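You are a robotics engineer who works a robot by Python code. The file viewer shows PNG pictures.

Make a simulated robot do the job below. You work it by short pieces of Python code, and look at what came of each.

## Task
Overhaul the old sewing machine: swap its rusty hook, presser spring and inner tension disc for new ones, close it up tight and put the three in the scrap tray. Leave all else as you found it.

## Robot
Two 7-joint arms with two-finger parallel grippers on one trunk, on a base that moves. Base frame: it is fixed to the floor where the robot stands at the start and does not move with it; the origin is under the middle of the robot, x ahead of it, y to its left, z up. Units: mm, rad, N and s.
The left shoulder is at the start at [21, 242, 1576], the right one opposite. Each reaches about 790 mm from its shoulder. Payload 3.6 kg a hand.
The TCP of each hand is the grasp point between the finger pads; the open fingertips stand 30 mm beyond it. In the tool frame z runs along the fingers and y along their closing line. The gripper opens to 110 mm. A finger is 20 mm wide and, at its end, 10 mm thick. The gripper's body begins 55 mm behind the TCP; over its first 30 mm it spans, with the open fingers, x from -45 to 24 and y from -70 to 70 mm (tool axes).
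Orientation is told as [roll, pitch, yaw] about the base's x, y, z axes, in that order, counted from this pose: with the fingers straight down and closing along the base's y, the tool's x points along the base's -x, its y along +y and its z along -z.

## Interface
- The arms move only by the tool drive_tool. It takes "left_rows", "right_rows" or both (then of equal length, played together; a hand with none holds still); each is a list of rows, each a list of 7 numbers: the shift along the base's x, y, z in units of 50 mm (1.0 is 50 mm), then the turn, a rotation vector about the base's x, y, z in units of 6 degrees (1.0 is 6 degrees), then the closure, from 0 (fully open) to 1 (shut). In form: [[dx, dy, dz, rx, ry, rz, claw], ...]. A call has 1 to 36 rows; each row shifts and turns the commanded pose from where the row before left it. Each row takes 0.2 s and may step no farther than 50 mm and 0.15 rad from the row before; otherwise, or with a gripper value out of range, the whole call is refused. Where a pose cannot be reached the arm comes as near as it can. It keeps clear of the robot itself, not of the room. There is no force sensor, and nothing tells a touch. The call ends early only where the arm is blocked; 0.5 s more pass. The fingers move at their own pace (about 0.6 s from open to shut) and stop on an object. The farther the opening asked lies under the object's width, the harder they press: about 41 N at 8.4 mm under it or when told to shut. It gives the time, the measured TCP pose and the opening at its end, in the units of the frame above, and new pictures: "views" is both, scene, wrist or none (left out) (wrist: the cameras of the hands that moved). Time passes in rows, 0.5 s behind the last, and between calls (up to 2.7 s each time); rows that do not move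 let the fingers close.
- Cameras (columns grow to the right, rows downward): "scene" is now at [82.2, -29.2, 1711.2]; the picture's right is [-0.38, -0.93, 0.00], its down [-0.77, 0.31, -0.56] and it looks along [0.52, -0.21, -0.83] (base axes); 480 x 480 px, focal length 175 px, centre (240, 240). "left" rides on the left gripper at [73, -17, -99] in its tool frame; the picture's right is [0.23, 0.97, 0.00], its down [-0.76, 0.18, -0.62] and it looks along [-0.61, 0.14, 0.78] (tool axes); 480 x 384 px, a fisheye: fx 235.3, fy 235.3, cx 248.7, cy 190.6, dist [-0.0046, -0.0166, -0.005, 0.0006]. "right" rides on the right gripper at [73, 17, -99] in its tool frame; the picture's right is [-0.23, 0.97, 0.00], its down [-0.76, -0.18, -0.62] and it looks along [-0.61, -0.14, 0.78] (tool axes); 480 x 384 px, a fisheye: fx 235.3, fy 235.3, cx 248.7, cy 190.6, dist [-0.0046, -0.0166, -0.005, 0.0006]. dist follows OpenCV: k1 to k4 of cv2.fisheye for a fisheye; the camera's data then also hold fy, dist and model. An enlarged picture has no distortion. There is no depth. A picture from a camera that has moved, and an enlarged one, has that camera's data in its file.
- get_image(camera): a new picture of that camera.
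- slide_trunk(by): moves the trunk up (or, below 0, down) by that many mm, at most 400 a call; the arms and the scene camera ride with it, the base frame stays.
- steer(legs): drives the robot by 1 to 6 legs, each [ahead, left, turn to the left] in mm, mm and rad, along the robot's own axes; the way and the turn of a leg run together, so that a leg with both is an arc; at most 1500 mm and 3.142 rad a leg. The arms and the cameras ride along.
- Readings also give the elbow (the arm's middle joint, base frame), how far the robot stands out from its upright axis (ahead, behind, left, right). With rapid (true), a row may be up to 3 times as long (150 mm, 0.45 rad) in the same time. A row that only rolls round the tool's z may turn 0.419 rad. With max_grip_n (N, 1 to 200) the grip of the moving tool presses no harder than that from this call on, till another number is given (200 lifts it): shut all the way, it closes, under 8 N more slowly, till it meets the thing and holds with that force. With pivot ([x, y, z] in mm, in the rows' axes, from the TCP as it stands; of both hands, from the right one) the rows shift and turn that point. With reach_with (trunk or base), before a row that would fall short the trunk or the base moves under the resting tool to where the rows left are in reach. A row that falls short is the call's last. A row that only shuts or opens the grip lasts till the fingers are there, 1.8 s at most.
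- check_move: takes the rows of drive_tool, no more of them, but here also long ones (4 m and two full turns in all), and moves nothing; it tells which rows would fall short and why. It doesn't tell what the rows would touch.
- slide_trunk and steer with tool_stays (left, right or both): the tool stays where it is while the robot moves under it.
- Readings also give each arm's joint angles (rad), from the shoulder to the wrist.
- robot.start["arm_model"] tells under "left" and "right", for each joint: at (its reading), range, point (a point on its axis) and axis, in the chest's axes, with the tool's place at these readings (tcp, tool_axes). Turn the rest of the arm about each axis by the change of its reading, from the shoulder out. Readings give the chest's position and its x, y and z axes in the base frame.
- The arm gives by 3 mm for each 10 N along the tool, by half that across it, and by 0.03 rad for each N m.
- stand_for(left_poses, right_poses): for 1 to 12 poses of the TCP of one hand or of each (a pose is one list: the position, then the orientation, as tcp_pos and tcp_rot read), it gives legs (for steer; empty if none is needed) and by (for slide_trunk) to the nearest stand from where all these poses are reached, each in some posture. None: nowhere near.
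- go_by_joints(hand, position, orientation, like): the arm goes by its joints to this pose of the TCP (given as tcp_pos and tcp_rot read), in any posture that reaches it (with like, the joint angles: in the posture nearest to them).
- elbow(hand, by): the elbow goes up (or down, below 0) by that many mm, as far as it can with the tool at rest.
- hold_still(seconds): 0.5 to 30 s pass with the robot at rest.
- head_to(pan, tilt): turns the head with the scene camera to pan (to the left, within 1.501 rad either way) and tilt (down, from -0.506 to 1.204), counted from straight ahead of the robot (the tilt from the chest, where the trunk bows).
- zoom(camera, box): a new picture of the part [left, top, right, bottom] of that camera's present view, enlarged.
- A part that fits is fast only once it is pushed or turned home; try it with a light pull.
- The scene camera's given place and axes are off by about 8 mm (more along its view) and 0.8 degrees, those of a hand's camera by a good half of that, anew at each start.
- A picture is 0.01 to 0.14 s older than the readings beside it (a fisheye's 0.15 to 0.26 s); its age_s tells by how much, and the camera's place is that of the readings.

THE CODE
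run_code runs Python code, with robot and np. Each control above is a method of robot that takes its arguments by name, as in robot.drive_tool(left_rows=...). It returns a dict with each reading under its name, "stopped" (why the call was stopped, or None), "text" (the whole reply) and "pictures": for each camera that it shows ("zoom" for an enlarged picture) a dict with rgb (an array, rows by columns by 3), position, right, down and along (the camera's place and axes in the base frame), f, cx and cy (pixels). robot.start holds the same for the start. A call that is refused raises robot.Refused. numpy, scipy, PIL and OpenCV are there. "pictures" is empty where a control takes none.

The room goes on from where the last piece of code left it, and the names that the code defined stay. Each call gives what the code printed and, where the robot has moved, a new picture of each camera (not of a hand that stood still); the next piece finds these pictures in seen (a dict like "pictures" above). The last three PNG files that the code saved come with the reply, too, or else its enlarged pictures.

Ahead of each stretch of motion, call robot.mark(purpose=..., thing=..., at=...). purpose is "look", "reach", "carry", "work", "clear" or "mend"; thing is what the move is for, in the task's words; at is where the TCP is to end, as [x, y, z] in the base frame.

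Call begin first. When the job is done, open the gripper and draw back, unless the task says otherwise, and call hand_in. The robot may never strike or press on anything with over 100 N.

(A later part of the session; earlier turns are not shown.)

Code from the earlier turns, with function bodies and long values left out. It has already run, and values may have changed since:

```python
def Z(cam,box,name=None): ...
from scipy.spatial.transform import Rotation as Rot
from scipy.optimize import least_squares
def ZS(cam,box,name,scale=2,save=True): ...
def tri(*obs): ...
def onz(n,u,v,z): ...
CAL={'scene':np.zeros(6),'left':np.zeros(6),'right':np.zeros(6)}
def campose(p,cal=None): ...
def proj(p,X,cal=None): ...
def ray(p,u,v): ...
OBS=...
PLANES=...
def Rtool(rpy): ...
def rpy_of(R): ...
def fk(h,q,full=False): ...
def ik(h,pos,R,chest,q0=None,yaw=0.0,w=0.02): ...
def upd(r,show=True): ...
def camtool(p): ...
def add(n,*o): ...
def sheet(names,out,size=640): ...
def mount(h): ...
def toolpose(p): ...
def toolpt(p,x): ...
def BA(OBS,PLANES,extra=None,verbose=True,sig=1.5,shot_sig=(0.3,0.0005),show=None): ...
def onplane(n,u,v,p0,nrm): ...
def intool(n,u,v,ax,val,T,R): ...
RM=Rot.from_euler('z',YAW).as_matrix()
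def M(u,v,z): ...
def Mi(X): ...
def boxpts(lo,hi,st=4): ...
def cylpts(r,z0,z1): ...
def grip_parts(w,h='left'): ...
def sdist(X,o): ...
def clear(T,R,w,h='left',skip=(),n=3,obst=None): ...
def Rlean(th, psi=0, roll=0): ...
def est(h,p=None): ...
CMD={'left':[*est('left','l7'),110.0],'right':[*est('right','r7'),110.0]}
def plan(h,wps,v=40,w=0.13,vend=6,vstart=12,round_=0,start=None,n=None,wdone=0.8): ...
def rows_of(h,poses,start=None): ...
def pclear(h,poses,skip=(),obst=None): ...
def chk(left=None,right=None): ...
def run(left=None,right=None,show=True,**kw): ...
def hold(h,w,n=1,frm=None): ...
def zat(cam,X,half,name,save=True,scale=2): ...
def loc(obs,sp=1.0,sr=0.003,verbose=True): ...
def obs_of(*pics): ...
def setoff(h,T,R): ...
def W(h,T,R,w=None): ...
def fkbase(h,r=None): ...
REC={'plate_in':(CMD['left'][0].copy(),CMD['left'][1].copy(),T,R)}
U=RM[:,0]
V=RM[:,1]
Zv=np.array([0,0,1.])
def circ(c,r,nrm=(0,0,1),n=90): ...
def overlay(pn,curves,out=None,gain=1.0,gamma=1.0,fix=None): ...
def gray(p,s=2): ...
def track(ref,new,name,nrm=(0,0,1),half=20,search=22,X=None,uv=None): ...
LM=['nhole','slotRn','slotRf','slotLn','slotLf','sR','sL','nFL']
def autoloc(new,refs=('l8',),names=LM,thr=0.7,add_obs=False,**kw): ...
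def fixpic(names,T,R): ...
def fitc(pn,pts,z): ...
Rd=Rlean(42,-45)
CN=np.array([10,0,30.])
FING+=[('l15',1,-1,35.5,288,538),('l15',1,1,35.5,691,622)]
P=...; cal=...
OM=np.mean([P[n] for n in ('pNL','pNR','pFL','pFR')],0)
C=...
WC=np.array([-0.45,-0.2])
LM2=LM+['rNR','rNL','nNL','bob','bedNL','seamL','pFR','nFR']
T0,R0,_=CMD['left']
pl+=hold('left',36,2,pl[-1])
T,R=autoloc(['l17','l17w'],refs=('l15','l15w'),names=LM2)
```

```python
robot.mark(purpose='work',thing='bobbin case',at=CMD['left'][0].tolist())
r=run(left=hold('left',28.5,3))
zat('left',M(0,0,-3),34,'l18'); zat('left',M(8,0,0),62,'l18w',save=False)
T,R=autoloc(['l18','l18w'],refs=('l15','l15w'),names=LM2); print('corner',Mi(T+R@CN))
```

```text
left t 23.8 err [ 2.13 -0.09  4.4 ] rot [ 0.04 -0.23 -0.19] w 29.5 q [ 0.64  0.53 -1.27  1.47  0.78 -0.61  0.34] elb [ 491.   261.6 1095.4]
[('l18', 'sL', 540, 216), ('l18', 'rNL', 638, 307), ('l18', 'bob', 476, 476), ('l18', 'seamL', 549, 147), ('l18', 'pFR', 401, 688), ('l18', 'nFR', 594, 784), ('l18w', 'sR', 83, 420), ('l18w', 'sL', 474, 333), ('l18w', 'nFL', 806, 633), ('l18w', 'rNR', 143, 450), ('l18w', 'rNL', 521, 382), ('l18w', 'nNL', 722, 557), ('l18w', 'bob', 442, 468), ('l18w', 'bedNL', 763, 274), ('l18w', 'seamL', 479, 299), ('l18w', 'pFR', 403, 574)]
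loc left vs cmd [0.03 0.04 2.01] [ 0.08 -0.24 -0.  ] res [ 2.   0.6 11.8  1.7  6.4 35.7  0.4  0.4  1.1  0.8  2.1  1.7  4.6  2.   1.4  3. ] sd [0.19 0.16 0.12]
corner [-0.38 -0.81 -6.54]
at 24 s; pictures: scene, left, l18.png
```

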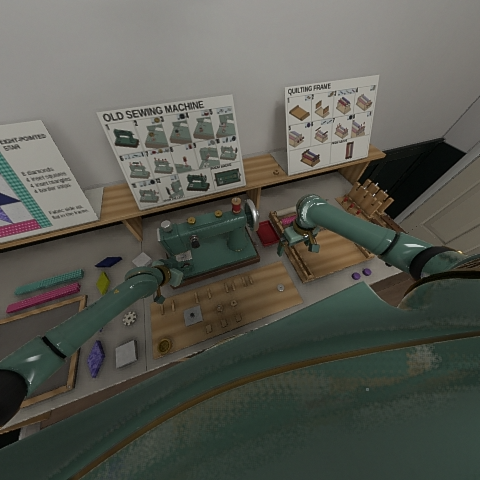

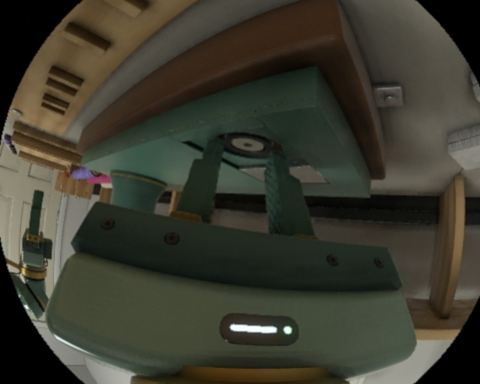

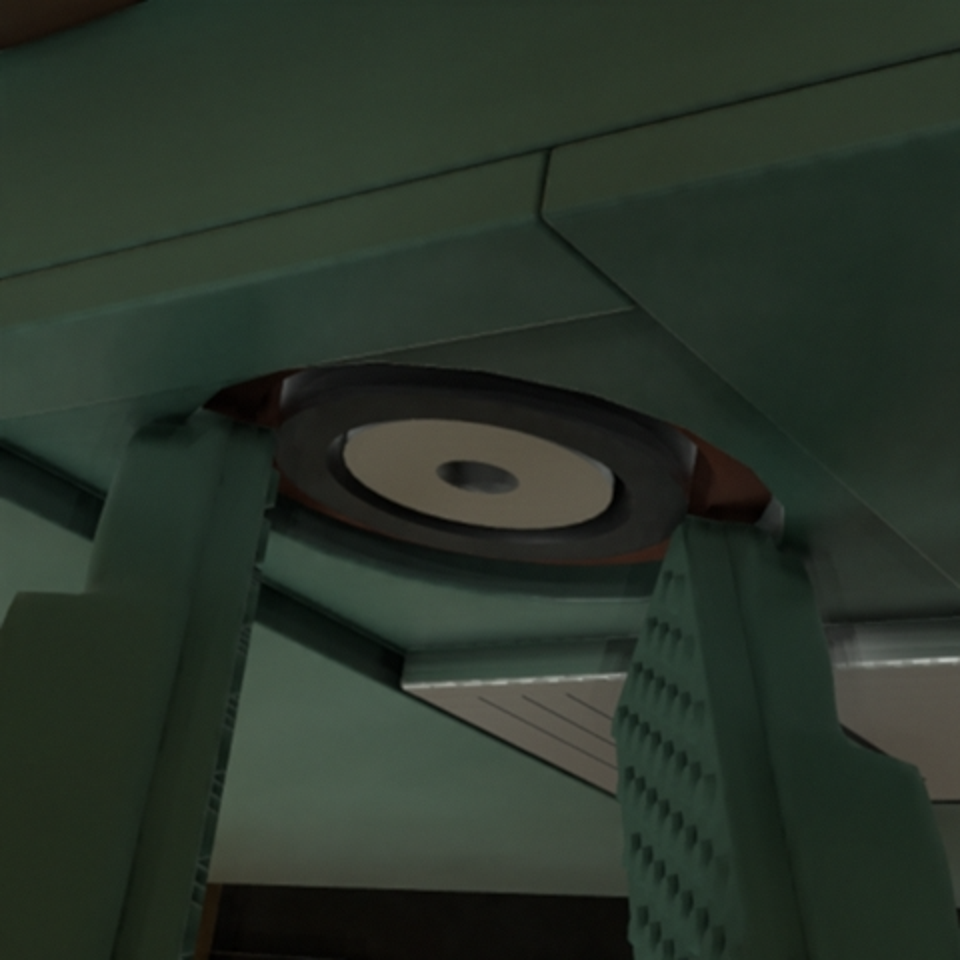

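```python
T0,R0,_=CMD['left']
robot.mark(purpose='carry',thing='bobbin case',at=(T0+11*Zv).tolist())
pl=plan('left',[(T0+11*Zv,R0,28.5)],v=2.5,vend=3,vstart=3)
pl+=hold('left',28.5,2,pl[-1])
r=run(left=pl)
zat('left',M(0,0,-1),34,'l19'); zat('left',M(8,0,0),62,'l19w',save=False)
T,R=autoloc(['l19','l19w'],refs=('l15','l15w'),names=[n for n in LM2 if n!='bob']); print('corner',Mi(T+R@CN))
```

```text
left t 25.3 err [ 1.43 -0.59  1.8 ] rot [ 0.17  0.05 -0.13] w 29.5 q [ 0.64  0.54 -1.26  1.5   0.79 -0.64  0.36] elb [ 492.7  262.2 1095.1]
[('l19', 'slotLf', 899, 807), ('l19', 'rNL', 633, 276), ('l19', 'pFR', 391, 714), ('l19', 'nFR', 576, 817), ('l19w', 'sR', 85, 445), ('l19w', 'sL', 469, 339), ('l19w', 'nFL', 791, 669), ('l19w', 'rNR', 142, 476), ('l19w', 'rNL', 517, 391), ('l19w', 'nNL', 710, 585), ('l19w', 'bedNL', 749, 267), ('l19w', 'seamL', 474, 305), ('l19w', 'pFR', 394, 612), ('l19w', 'nFR', 484, 664)]
loc left vs cmd [-0.01  0.52 -1.08] [0.2  0.   0.02] res [ 1.2  0.9  5.7 43.1  1.8  0.5  0.2  0.9  0.2  2.3  0.9  1.1  2.5 26.5] sd [0.18 0.14 0.13]
corner [-0.57 -0.27  1.32]
at 25 s; pictures: scene, left, l19.png
```

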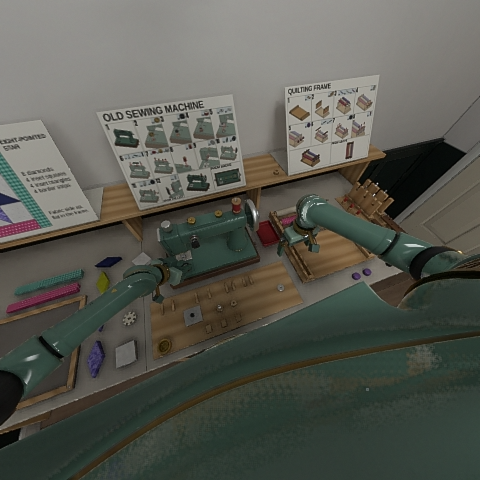

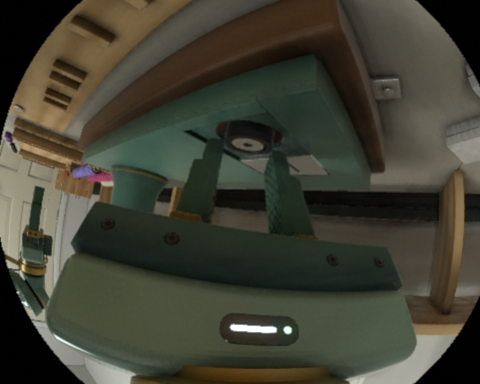

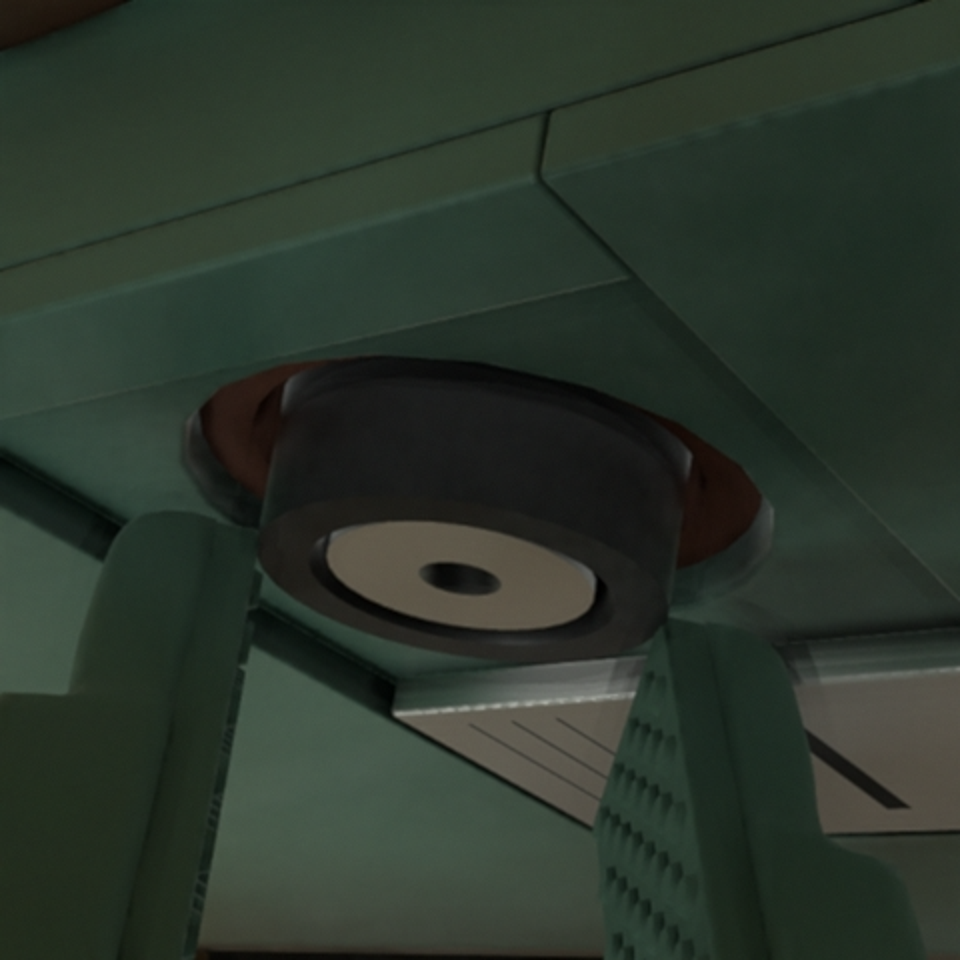

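```python
REC['case_in']=(CMD['left'][0]-11*Zv,CMD['left'][1].copy())
T0,R0,_=CMD['left']
pk=T0+17*Zv-16*U-72*V
robot.mark(purpose='carry',thing='bobbin case',at=(pk-5*Zv).tolist())
pl=plan('left',[(T0+17*Zv,R0,28.5)],v=5,vend=5,vstart=3)
pl+=plan('left',[(T0+18*Zv-14*U-25*V,R0,28.5),(pk,R0,28.5)],v=10,vend=3,vstart=5,start=pl[-1],round_=6)
pl+=hold('left',28.5,2,pl[-1])
print(len(pl),pclear('left',pl),chk(left=pl))
```

```text
15 (6.3, 'tips', 'bed', 0) every row is in reach
at 25 s; pictures: scene
```

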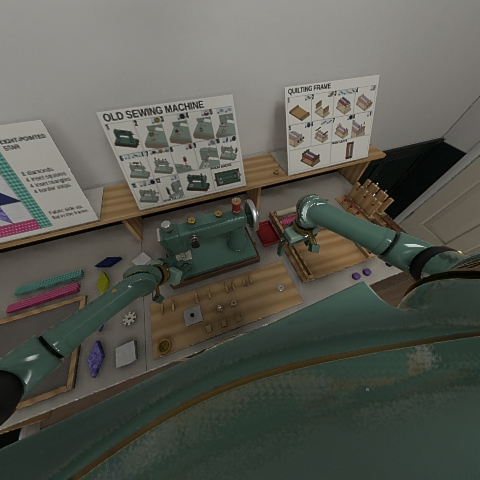

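```python
c=pclear('left',pl,skip=(('tips','bed'),)); print(c)
if c[0]>4:
    r=run(left=pl)
    zat('left',toolpt(dict(robot.get_image(camera='left')['pictures']['left'],cam='left'),[14,0,35]),40,'l20'); zat('left',M(-10,-30,0),70,'l20w'); zat('scene',M(0,-30,0),70,'s20')
```

```text
(7.8, 'hous', 'head', 6)
left t 28.5 err [0.59 0.02 1.2 ] rot [ 0.17  0.05 -0.02] w 29.5 q [ 0.59  0.39 -1.22  1.55  0.65 -0.84  0.54] elb [ 487.1  221.1 1072.6]
at 29 s; pictures: scene, left, l20.png, l20w.png, s20.png
```

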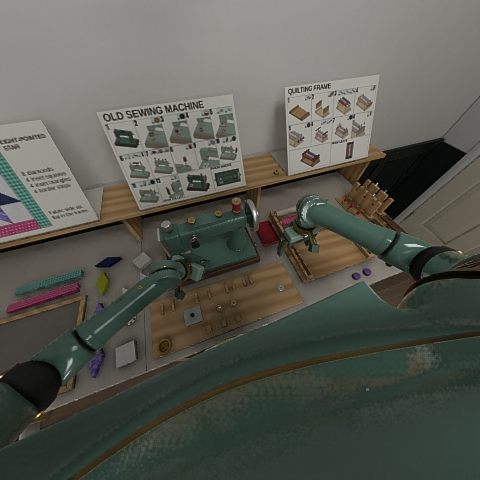

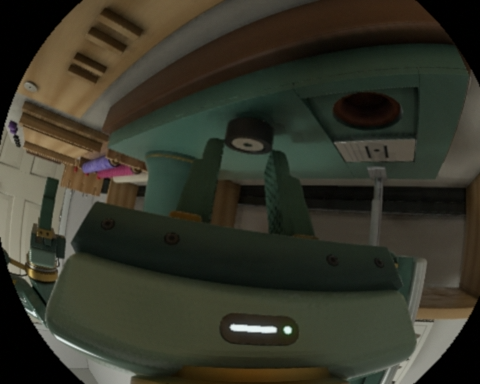

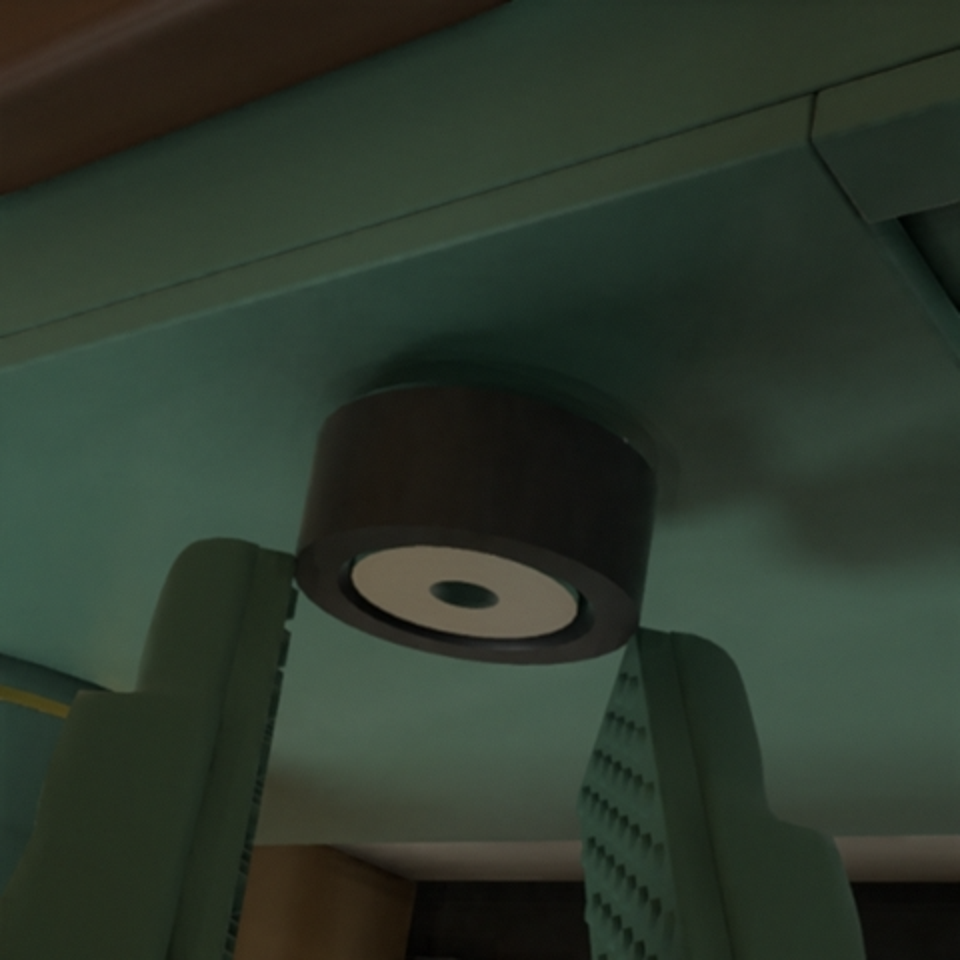

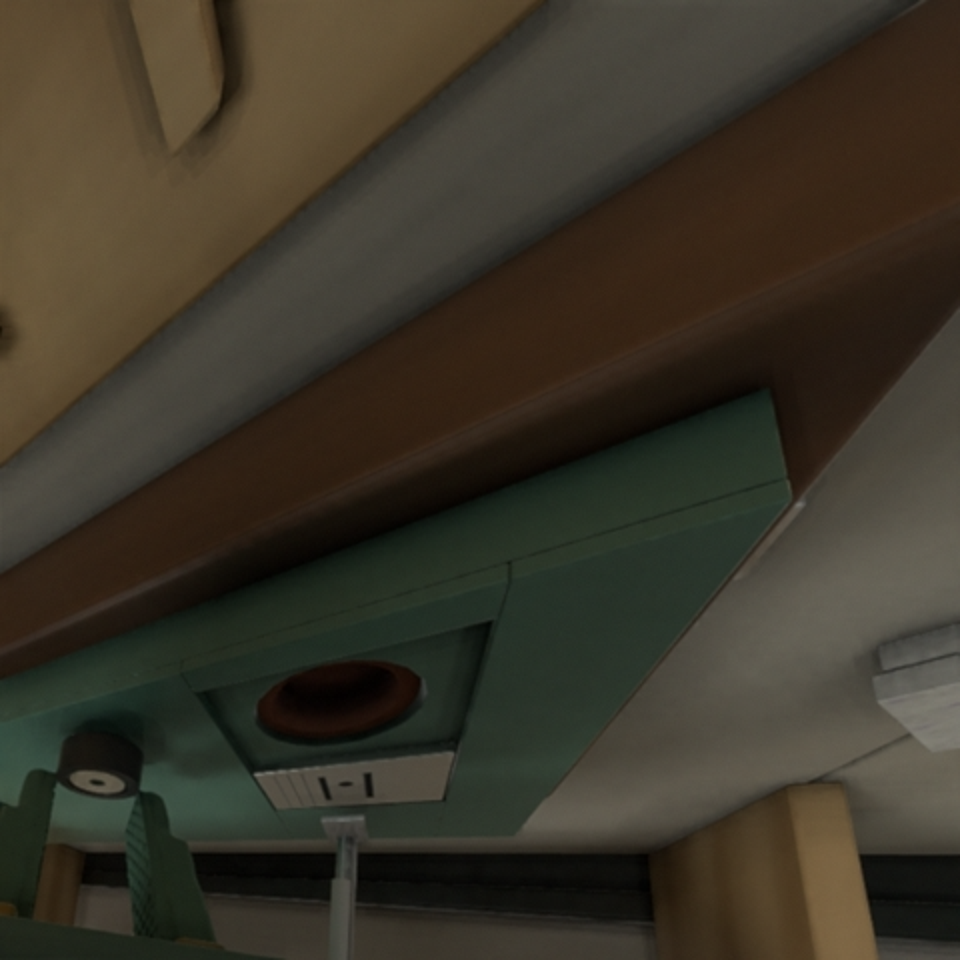

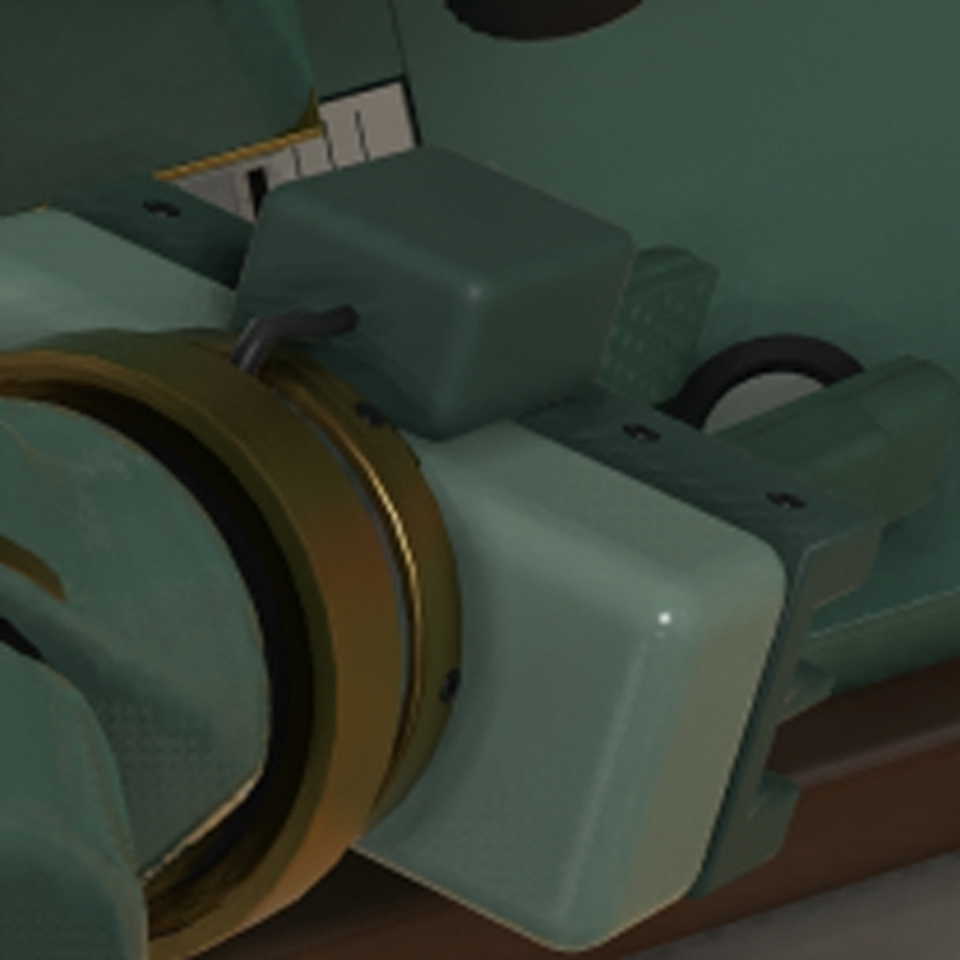

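```python
zat('left',M(0,0,-5),48,'l20h')
o=[('l20','sR',810,139),('l20','rNR',872,222),('l20w','sL',510,581),('l20w','seamL',510,562),('l20w','rNL',492,622),('l20w','rNR',194,692),('l20w','nhole',346,784),('l20w','nFL',444,801),('l20w','nNL',456,752),('l20w','pFR',254,774),('l20w','nFR',275,809),('l20w','bedNL',792,497)]
T,R=loc(o,sp=2,sr=0.0015); print('corner',Mi(T+R@CN)); fixpic(['l20','l20w','l20h'],T,R)
def fitcirc(sets,c0,nrm0=(0,0,1),free_n=False,fixr=None,fixc=None):
    """sets: [(pic,pts,dz,r)] circles on one axis; fits centre (and tilt)"""
    def res(x):
        n=np.array(nrm0,float)
        if free_n: n=Rot.from_rotvec(x[3:6]).apply(n)
        out=[]
        for k,(pn,pts,dz,r) in enumerate(sets):
            dz=x[6+k] if dz is None else dz; r=x[6+k] if r is None else r
            cv=proj(pn,circ(x[:3]+n*dz,r,n,720)); pts=np.array(pts,float)
            for q in pts:
                i=np.argmin(np.linalg.norm(cv-q,axis=1)); t=cv[(i+1)%720]-cv[i-1]; t/=np.linalg.norm(t); d=q-cv[i]; out.append(d[0]*t[1]-d[1]*t[0])
        out+=list(x[3:6]*(3 if free_n else 1e3))+list((x[6:]-x0[6:])*0.01)
        if fixc is not None: out+=list(fixc(x[:3]))
        return np.array(out)
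    x0=np.concatenate([c0,np.zeros(3),[(fixr or {}).get(k,0) for k in range(len(sets))]])
    s=least_squares(res,x0,diff_step=None,x_scale=[1,1,1,.02,.02,.02]+[1]*len(sets),loss='soft_l1',f_scale=2)
    return s.x,np.sqrt(np.mean(s.fun**2))
top=[(296,568),(320,545),(380,527),(450,526),(540,545),(610,585),(640,625),(610,652),(530,664),(440,654),(360,627),(310,595)]
bot=[(325,420),(370,394),(440,386),(520,395),(590,420),(645,458)]
bb=[(352,574),(380,551),(450,546),(530,568),(577,605),(555,631),(490,637),(410,622),(365,597)]
cc=T+R@CN
x,e=fitcirc([('l20c',top,0,None),('l20c',bot,None,15.7),('l20c',bb,-0.3,None)],cc,free_n=True,fixr={0:15.7,1:-14,2:10.2},fixc=lambda c:[((c-cc)@(RM@[0.707,-0.707,0]))*10])
print(Mi(x[:3]),np.degrees(x[3:6]),x[6:],e,'in tool',R.T@(x[:3]-T))
```

```text
loc left vs cmd [-0.44 -0.14 -1.33] [ 0.13  0.1  -0.05] res [1.3 1.7 3.1 2.1 5.7 1.8 0.6 1.5 2.3 1.1 1.3 2.1] sd [0.17 0.1  0.14]
corner [-17.03 -73.    18.06]
[-17.04 -73.01  19.37] [ 0.46  0.03 -0.  ] [ 15.48 -12.18  10.31] 1.840107333131893 in tool [ 9.13 -0.02 29.02]
at 29 s; pictures: l20h.png
```

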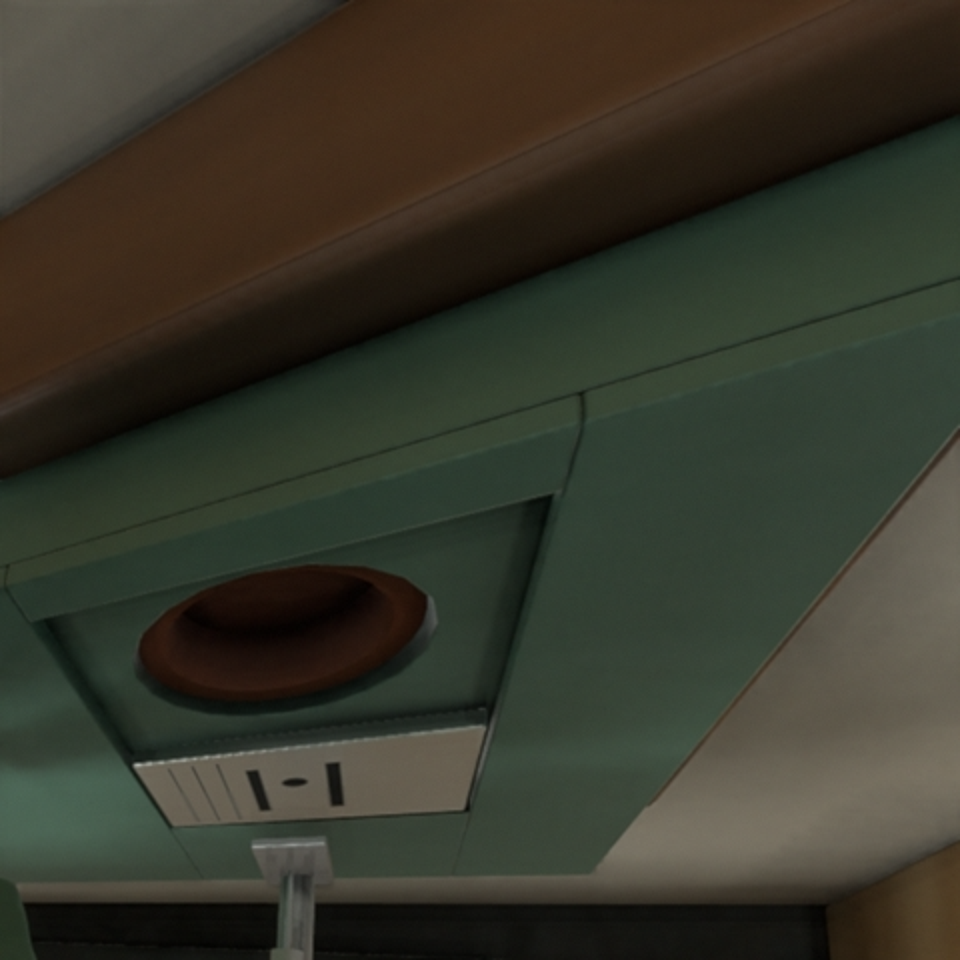

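```python
T0,R0,_=CMD['left']
pl=plan('left',[(T0-7.0*Zv,R0,28.5)],v=3.5,vend=2,vstart=4)
pl+=hold('left',28.5,1,pl[-1])+hold('left',42,2,pl[-1])
r=run(left=pl)
REC['case_park']=(CMD['left'][0].copy(),CMD['left'][1].copy())
zat('left',M(-17,-73,8),40,'l21')
# plan: left to the new hook, right to the old one
TH=25; Rh=Rlean(TH); U0=-6.9
hk=Mi(P['hook']); print(hk)
def inner_pose(c,z,R):   # c: centre of the bore (base), z: height of the lowest finger corner
    f=R[:,2].copy(); f[2]=0; f/=np.linalg.norm(f)
    return np.array([c[0],c[1],z])+U0*f-R@CN
Rn=Rlean(TH,-25)
T0,R0,_=CMD['left']
preL=inner_pose(P['hook'],P['hook'][2]+12,Rn)
plL=plan('left',[(T0+14*Zv-R0[:,2]*10,R0,42),(T0+25*Zv-60*U+45*V,Rlean(38,-40),30),(preL+45*Zv+30*U-20*V,Rn,0),W('left',preL,Rn,0)],round_=14,vstart=10)
preR=inner_pose(M(*WC,0),OM[2]+6,Rh)
plR=plan('right',[(M(-85,-300,80),Rlean(12),70),(M(-75,-60,62),Rh,0),(preR-22*U+10*Zv,Rh,0),(preR,Rh,0)],round_=16,v=42)
print(len(plL),len(plR),pclear('left',plL),pclear('right',plR,skip=(('tips','bed'),)))
N=max(len(plL),len(plR))+2; plL+=[plL[-1]]*(N-len(plL)); plR+=[plR[-1]]*(N-len(plR))
print(chk(left=plL,right=plR))
print([round(float(np.linalg.norm(a[0]-b[0]))) for a,b in zip(plL,plR)])
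```

```text
left t 29.8 err [-0.11 -0.58  0.5 ] rot [ 0.22 -0.01 -0.06] w 41.6 q [ 0.59  0.38 -1.22  1.52  0.64 -0.81  0.52] elb [ 488.5  221.8 1071.9]
[-243.24  122.98  -41.09]
12 15 (14.7, 'hous', 'head', 0) (6.7, 'box', 'head', 14)
every row is in reach
[350, 333, 314, 299, 288, 281, 278, 277, 268, 256, 254, 258, 263, 271, 275, 275, 275]
at 30 s; pictures: scene, left, l21.png
```

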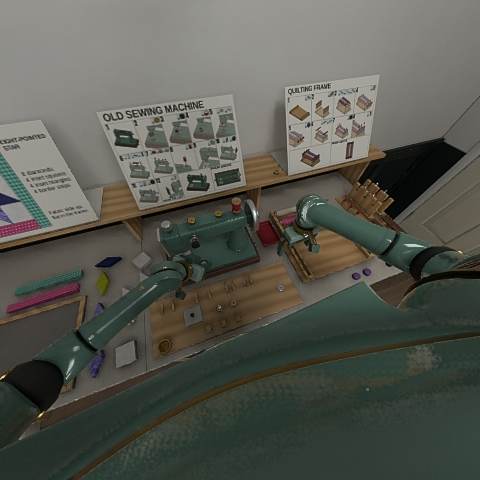

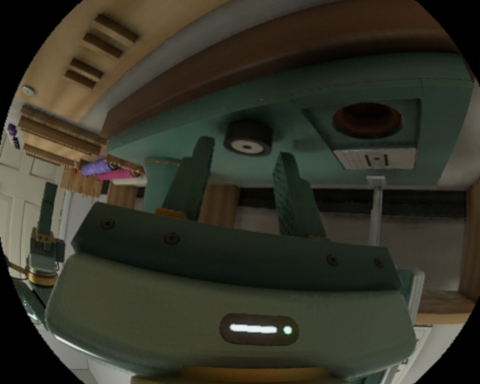

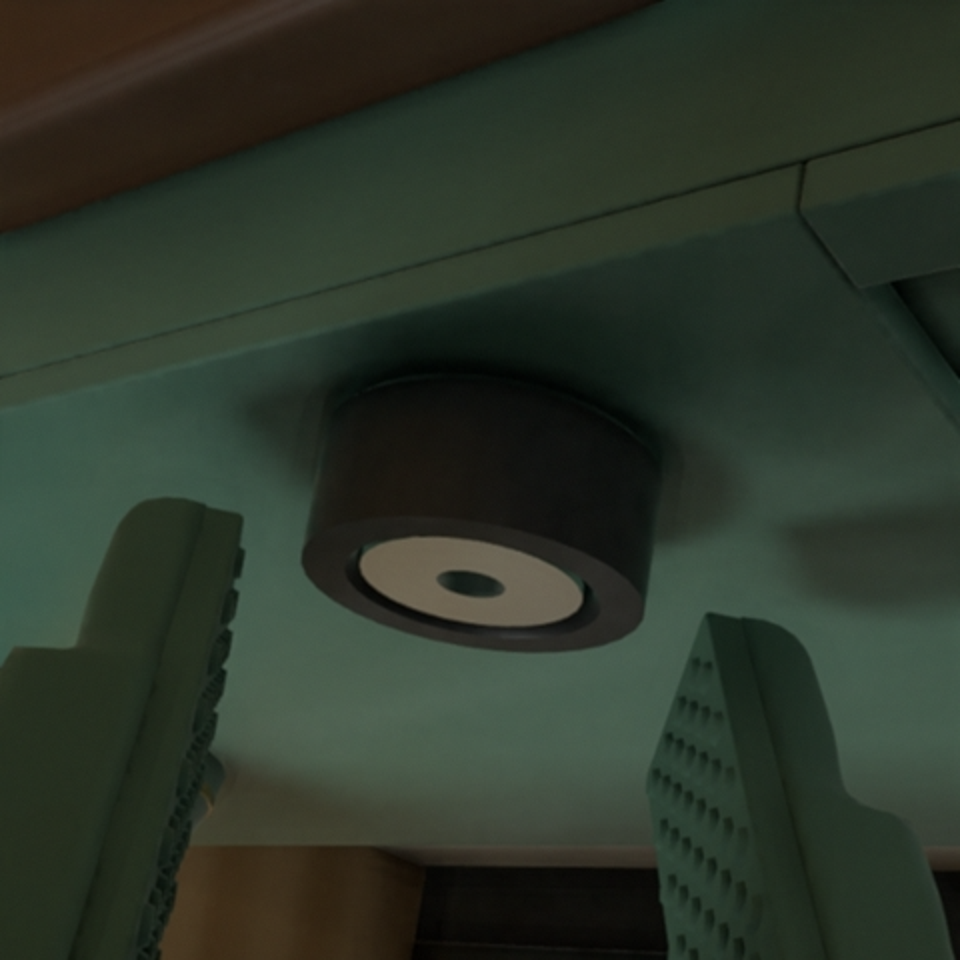

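```python
robot.mark(purpose='reach',thing='rusty hook (right hand), new hook (left hand)',at=preR.tolist())
r=run(left=plL,right=plR)
zat('right',M(0,0,-3),38,'r22'); zat('right',M(8,0,0),62,'r22w'); zat('left',P['hook'],42,'l22')
Tr,Rr=autoloc(['r22','r22w'],refs=('l14','l14w','l8'),names=[n for n in LM2 if n!='bob']+['slotRn']); print('corner',Mi(Tr+Rr@CN))
```

```text
left t 33.3 err [1.58 1.05 1.66] rot [ 0.29 -0.2  -0.21] w 0.0 q [ 0.01  0.95 -1.11  2.1   0.28 -1.04  1.13] elb [ 329.2  363.3 1121.3]
right t 33.3 err [-0.09  2.2  -1.52] rot [-0.14  0.26  0.14] w 0.1 q [ 0.61 -0.19 -1.05  1.03  0.45 -1.52  1.55] elb [ 502.1 -270.5 1077. ]
[('r22', 'nFL', 875, 884), ('r22w', 'nFL', 696, 694), ('r22w', 'rNL', 681, 310)]
loc right vs cmd [-1.23  1.91 -2.44] [-0.06  0.22  0.24] res [1.9 1.  2.5] sd [0.55 0.18 0.45]
corner [-8.79  1.62  3.55]
at 33 s; pictures: scene, right, left, r22.png, r22w.png, l22.png
```

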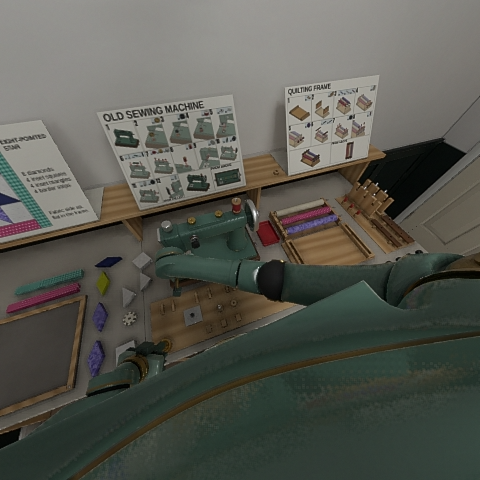

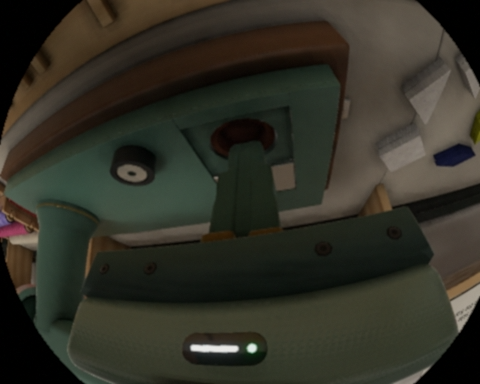

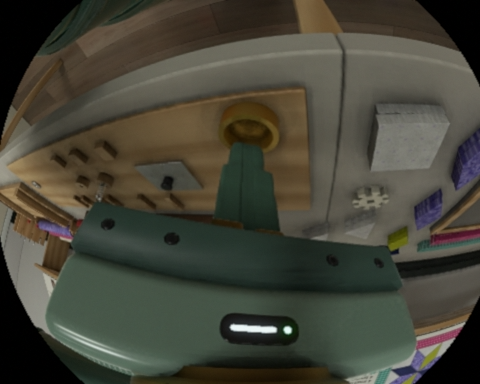

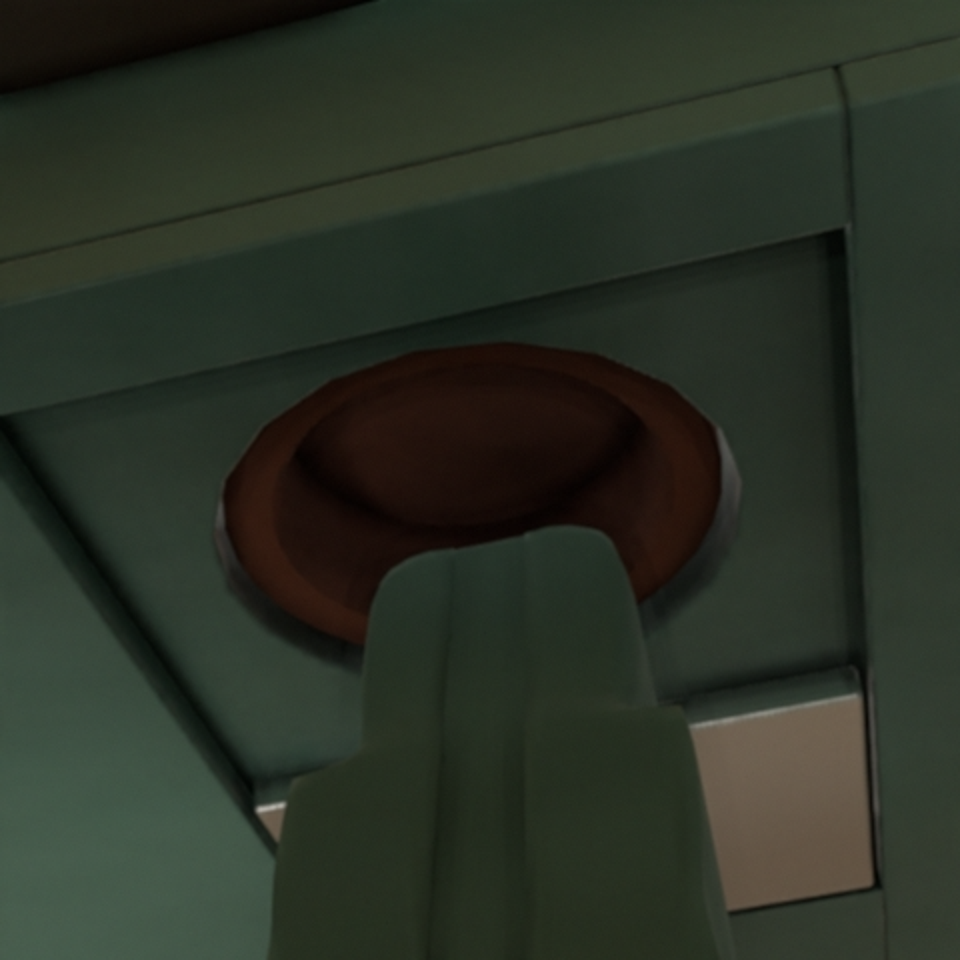

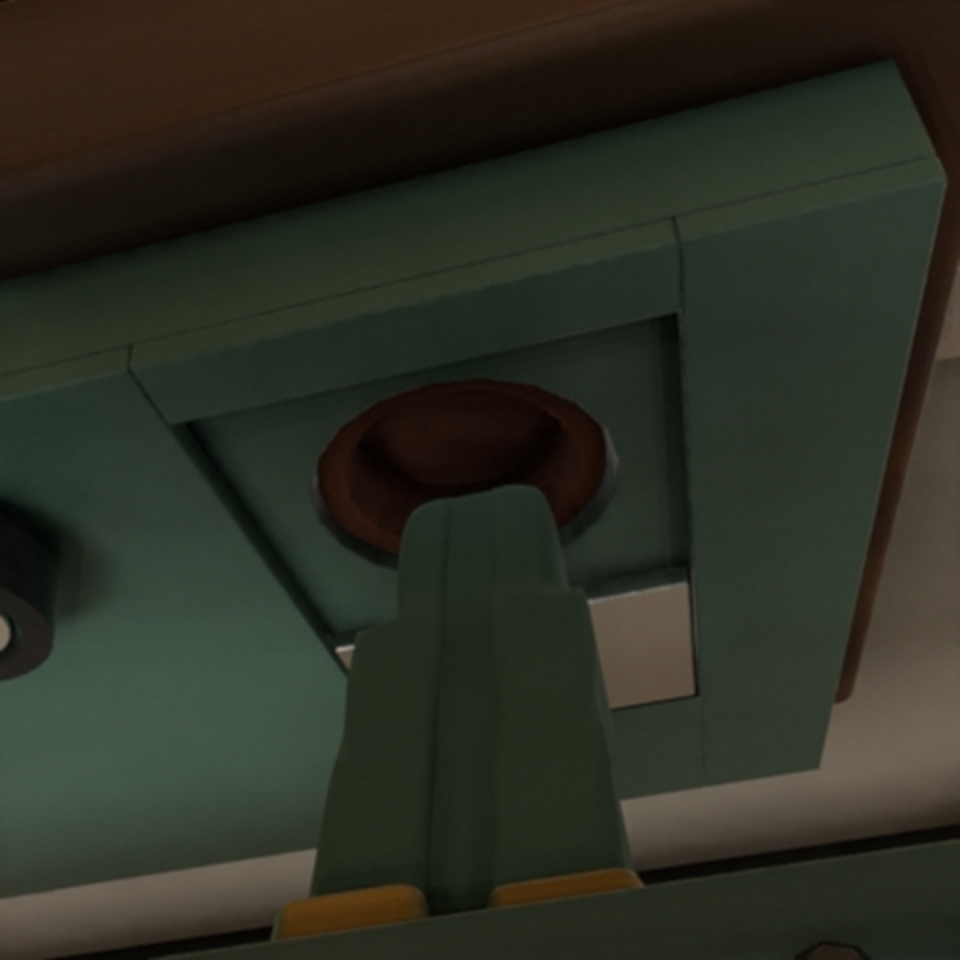

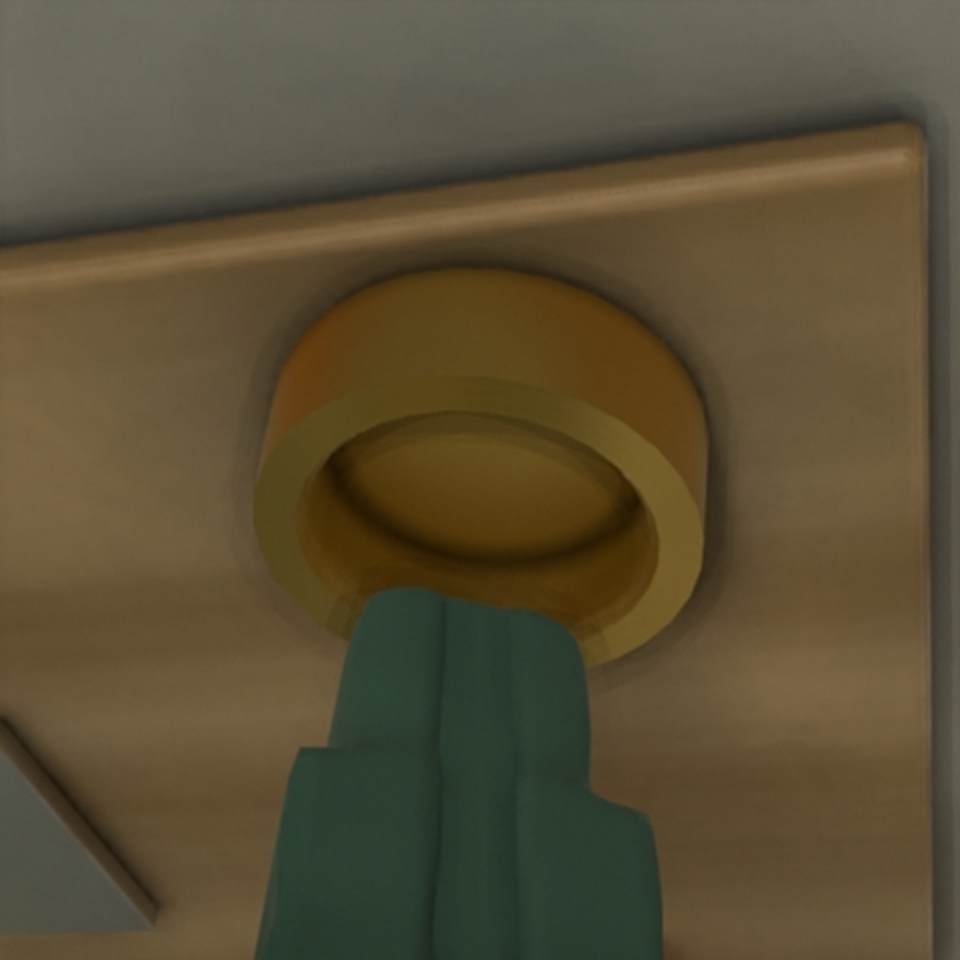

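```python
FING2=[('lfA',-1,110,569,290),('lfB',1,110,467,247),('rfA',-1,110,432,237),('rfB',1,110,354,343),('l8f',-1,33.7,212,283),('l8f',1,33.7,806,404),
       ('l15',-1,35.5,249,527),('l15',1,35.5,727,627),('l22',-1,0,444,595),('l22',1,0,508,609),('r22',-1,0,456,547),('r22',1,0,528,533),('l9',-1,12.8,408,497),('l9',1,12.8,589,531),('l21',-1,41.6,205,505),('l21',1,41.6,742,617)]
for pn,sy,w,u,v in FING2:
    T,R=toolpose(pn); q=intool(pn,u,v,0,9.8,T,R); print(pn,w,q,abs(q[1])-w/2)
```

```text
lfA 110 [  9.8  -59.39  29.84] 4.3859229239749595
lfB 110 [ 9.8  59.28 29.8 ] 4.277055064990677
rfA 110 [  9.8  -59.22  29.82] 4.221433698794357
rfB 110 [ 9.8  59.25 29.78] 4.247361408445485
l8f 33.7 [  9.8  -21.1   29.49] 4.250864344574676
l8f 33.7 [ 9.8  21.34 29.95] 4.488853079874598
l15 35.5 [  9.8  -22.16  30.12] 4.407721385731076
l15 35.5 [ 9.8  22.1  30.11] 4.346890072185474
l22 0 [ 9.8  -2.99 29.79] 2.993684602380301
l22 0 [ 9.8   2.83 29.67] 2.828649411733981
r22 0 [ 9.8  -2.82 30.28] 2.815300927447043
r22 0 [ 9.8   3.14 30.12] 3.135997400402705
l9 12.8 [  9.8  -10.11  28.85] 3.7109819578371717
l9 12.8 [ 9.8  10.54 29.76] 4.138861504319234
l21 41.6 [  9.8  -25.14  29.85] 4.33869548429648
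l21 41.6 [ 9.8  25.09 29.89] 4.291231462092206
at 33 s; pictures: none, as the robot has not moved
```

```python
for n,a,b in [('sR',129,367),('sL',678,240),('seamL',674,217),('rNR',172,426),('rNL',678,313),('nNL',690,582),('nFL',696,694),('pFR',337,647),('bedNL',946,181)]: add(n,('r22w',a,b))
for n,a,b in [('sL',848,102),('seamL',836,66),('rNL',847,227),('nNL',861,694),('nFL',875,884),('pFR',256,807)]: add(n,('r22',a,b))
cal,P=BA(OBS,PLANES,shot_sig=(1.2,0.0015),verbose=1,show=['pFR','nFL','sR','sL','rNR','rNL','nNL','bob','bedNL','seamL']); CAL.update(cal)
OM=np.mean([P[n] for n in ('pNL','pNR','pFL','pFR')],0); print(OM,Mi(P['bob'])); WC=Mi(P['bob'])[:2]
Tr,Rr=loc(obs_of('r22','r22w'),sp=2,sr=0.0015); print('corner',Mi(Tr+Rr@CN)); fixpic(['r22'],Tr,Rr)
hole=[(226,485),(266,427),(330,381),(412,352),(505,342),(592,354),(666,384),(718,430),(741,485),(728,548),(685,600),(320,657),(255,615),(216,550)]
hin=[(275,510),(300,445),(370,392),(470,363),(560,372),(630,405),(665,460),(290,560),(340,600)]
print('hole',fitc('r22c',hole,-4.2)); print('hook in',fitc('r22c',hin,-6.8)); print('hook out',fitc('r22c',[(224,510),(245,570),(300,620),(360,643),(660,588),(705,535),(721,470)],-6.8))
Tl,Rl=est('left','l22'); fixpic(['l22'],Tl,Rl)
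ho=[(253,515),(275,452),(350,398),(450,375),(560,392),(650,445),(702,535),(685,605),(620,655),(340,633),(280,580)]
hi=[(297,515),(325,462),(385,422),(460,411),(550,430),(620,475),(659,545),(640,595)]
hb=[(285,380),(330,312),(400,274),(470,267),(560,283),(640,328),(695,395)]
x,e=fitcirc([('l22c',ho,0,21.7),('l22c',hi,0,None),('l22c',hb,None,21.7)],P['hook'],fixr={1:17,2:-14.5}); print(x,e,'vs BA',x[:3]-P['hook'],'in tool',Rl.T@(x[:3]-Tl))
x2,e=fitcirc([('l22c',ho,0,None),('l22c',hi,0,None),('l22c',hb,None,21.7)],P['hook'],fixr={0:21.7,1:17,2:-14.5},fixc=lambda c:[(c[2]-P['hook'][2])*10]); print(x2,e)
```

```text
cost 121.98032169291596 n 690 finger [ 9.72  0.81 29.92] 3.9949235194317225
scene [ 0.13 -0.36  0.21] [-3.51  2.56 -0.08] sd [0.12 0.12 0.09] [1.68 1.68 1.47]
left [ 0.53 -0.12  0.14] [ 2.62  1.86 -7.28] sd [0.09 0.08 0.06] [0.26 0.32 0.53]
right [ 0.07 -0.01 -0.33] [ 0.14  0.11 -0.89] sd [0.11 0.09 0.06] [0.29 0.36 0.49]
pFR [786.54 -78.6  819.17] [0.7  0.46 0.72] m2:2.4 l3:1.5 l4:1.1 s4:1.7 r5:1.6 l7:1.0 l9:3.2 l15:3.8 l15w:2.2 r22w:1.3 r22:1.0
nFL [832.31 -18.78 819.15] [0.83 0.49 0.73] m2:1.4 l3:2.5 l7:1.6 l8:0.6 l8f:3.1 l14w:1.1 l15w:0.4 r22w:0.6 r22:3.5
sR [718.23 -76.67 819.18] [0.6  0.43 0.72] l8:4.3 l7:1.2 l4:0.7 l3:0.6 s4:3.8 l9:1.7 s10:2.8 l14:1.7 l14w:1.2 l15w:1.5 r22w:2.5
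sL [721.23 -12.75 819.19] [0.61 0.44 0.71] l8:3.0 l7:0.6 l4:1.8 l3:1.9 s4:2.1 l9:1.7 s10:1.7 l14w:1.1 l15:2.2 l15w:0.6 r22w:0.1 r22:4.2
rNR [728.11 -76.92 819.26] [0.62 0.44 0.72] l14:2.9 l14w:1.3 s10:2.0 l15w:0.5 r22w:0.9
rNL [730.98 -13.5  819.39] [0.63 0.45 0.72] l14w:2.3 s10:2.5 l15:1.5 l15w:2.1 r22w:2.2 r22:0.3
nNL [790.16 -17.17 818.79] [0.74 0.47 0.73] l14:1.3 l14w:2.1 s10:2.9 l15:2.5 l15w:1.3 r22w:2.5 r22:1.2
bob [758.68 -46.66 813.34] [0.68 0.45 0.74] l14:0.7 l14w:0.6 s10:1.2 l15:1.0 l15w:0.2
bedNL [722.54  15.19 819.57] [0.66 0.48 0.77] l15w:1.4 l7:0.4 s10:0.7 l4:3.0 r22w:1.9
seamL [720.98 -12.71 815.79] [0.63 0.45 0.73] l15:1.1 l15w:1.2 l8:1.4 l14w:1.6 l9:0.5 r22w:1.3 r22:0.9
[759.11 -46.47 819.16] [-0.42 -0.22 -5.82]
loc right vs cmd [-0.23  1.88 -3.1 ] [-0.05  0.19  0.18] res [1.5 1.3 0.5 3.5 2.3 0.1 4.  1.1 2.2 0.5 2.6 1.1 1.9 1.2 0.9] sd [0.14 0.06 0.15]
corner [-7.93  1.66  2.53]
hole (array([-0.56, -0.26, 22.25]), np.float64(0.3480988199577588))
hook in (array([-0.88, -0.44, 17.05]), np.float64(0.2219446547994437))
hook out (array([-0.69, -0.51, 21.38]), np.float64(0.12951464338707197))
[525.91  87.5  777.95   0.     0.     0.    -0.    17.49 -13.21] 1.8860984657481181 vs BA [ 3.54 -0.94 -0.02] in tool [ 7.37  0.57 46.78]
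[526.    87.47 777.91   0.     0.     0.    21.78  17.52 -13.27] 1.8220874872584847
at 33 s; pictures: none, as the robot has not moved
```

```python
setoff('right',Tr,Rr); WH=np.array([-0.6,-0.3])
g0=inner_pose(M(*WH,0),OM[2]-3,Rh); g1=inner_pose(M(*WH,0),OM[2]-16.6,Rh)
pl=plan('right',[W('right',g0,Rh,0),W('right',g1,Rh,0)],v=6,vend=3,vstart=5)
pl+=hold('right',0,2,pl[-1])
print(clear(g1,Rh,0,'right',skip=('bed',)))
r=run(right=pl)
zat('right',M(0,0,-3),38,'r23'); zat('right',M(8,0,0),62,'r23w',save=False)
LMR=['sR','sL','seamL','rNR','rNL','nNL','nFL','bedNL']
Tr,Rr=autoloc(['r23','r23w'],refs=('r22','r22w'),names=LMR); print('corner',Mi(Tr+Rr@CN))
```

```text
[(1.4, 'tips', 'wood'), (6.8, 'box', 'head'), (22.8, 'wrist', 'tens')]
right t 34.7 err [ 0.38  1.3  -1.08] rot [-0.31  0.05  0.27] w 0.1 q [ 0.61 -0.2  -1.07  0.95  0.41 -1.43  1.54] elb [ 502.7 -268.6 1077.6]
[('r23', 'sL', 868, 118), ('r23', 'seamL', 854, 77), ('r23', 'rNL', 857, 232), ('r23', 'nNL', 844, 635), ('r23', 'nFL', 848, 797), ('r23w', 'sR', 113, 354), ('r23w', 'sL', 685, 230), ('r23w', 'seamL', 681, 210), ('r23w', 'rNR', 160, 408), ('r23w', 'rNL', 680, 301), ('r23w', 'nNL', 677, 534), ('r23w', 'nFL', 678, 630)]
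loc right vs cmd [ 0.38  1.65 -2.09] [-0.32 -0.04  0.39] res [4.5 1.4 2.  0.9 1.3 3.3 3.9 1.4 2.2 3.8 2.3 0.7] sd [0.2  0.06 0.17]
corner [ -6.74  -0.63 -15.57]
at 35 s; pictures: scene, right, r23.png
```

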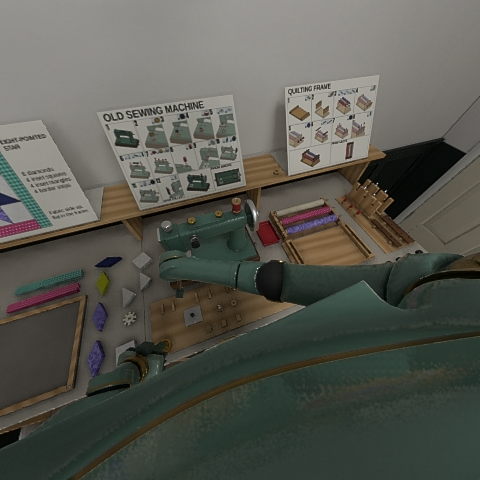

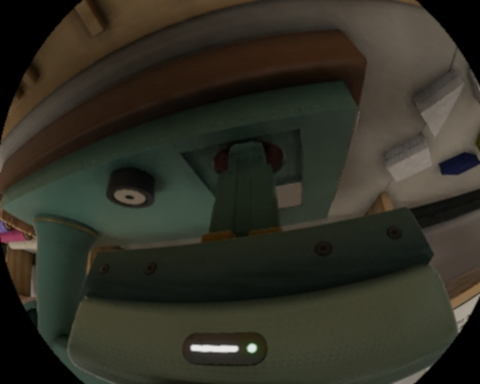

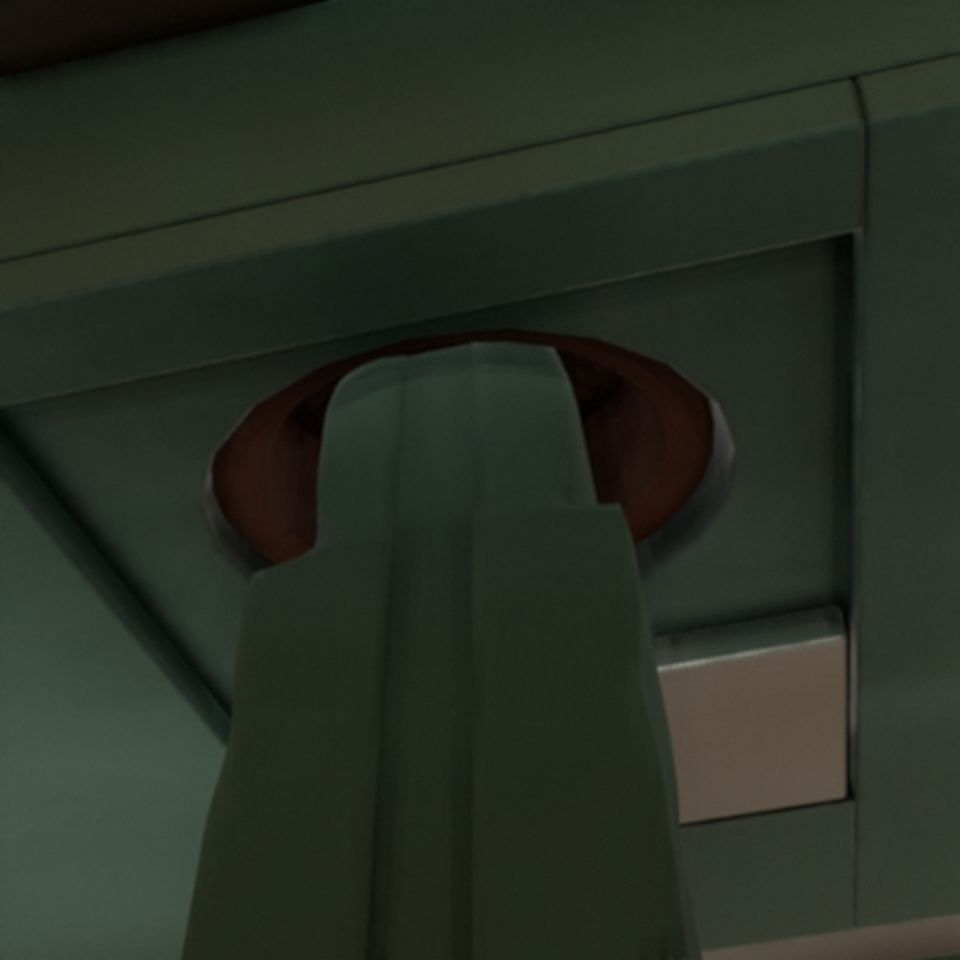

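```python
T0,R0,_=CMD['right']; T1=T0-1.2*Zv-0.6*U
robot.mark(purpose='work',thing='rusty hook',at=T1.tolist())
r=run(right=[(T1,R0,0),(T1,R0,16),(T1,R0,16),(T1,R0,16)])
print(r['text'] if r['right_width']>15 else '')
zat('right',M(0,0,-3),38,'r24')
```

```text
right t 40.4 err [ 1.08  2.27 -0.78] rot [-0.31  0.05  0.27] w 10.7 q [ 0.61 -0.2  -1.07  0.95  0.41 -1.43  1.54] elb [ 498.9 -266.3 1078.9]
at 40 s; pictures: scene, right, r24.png
```

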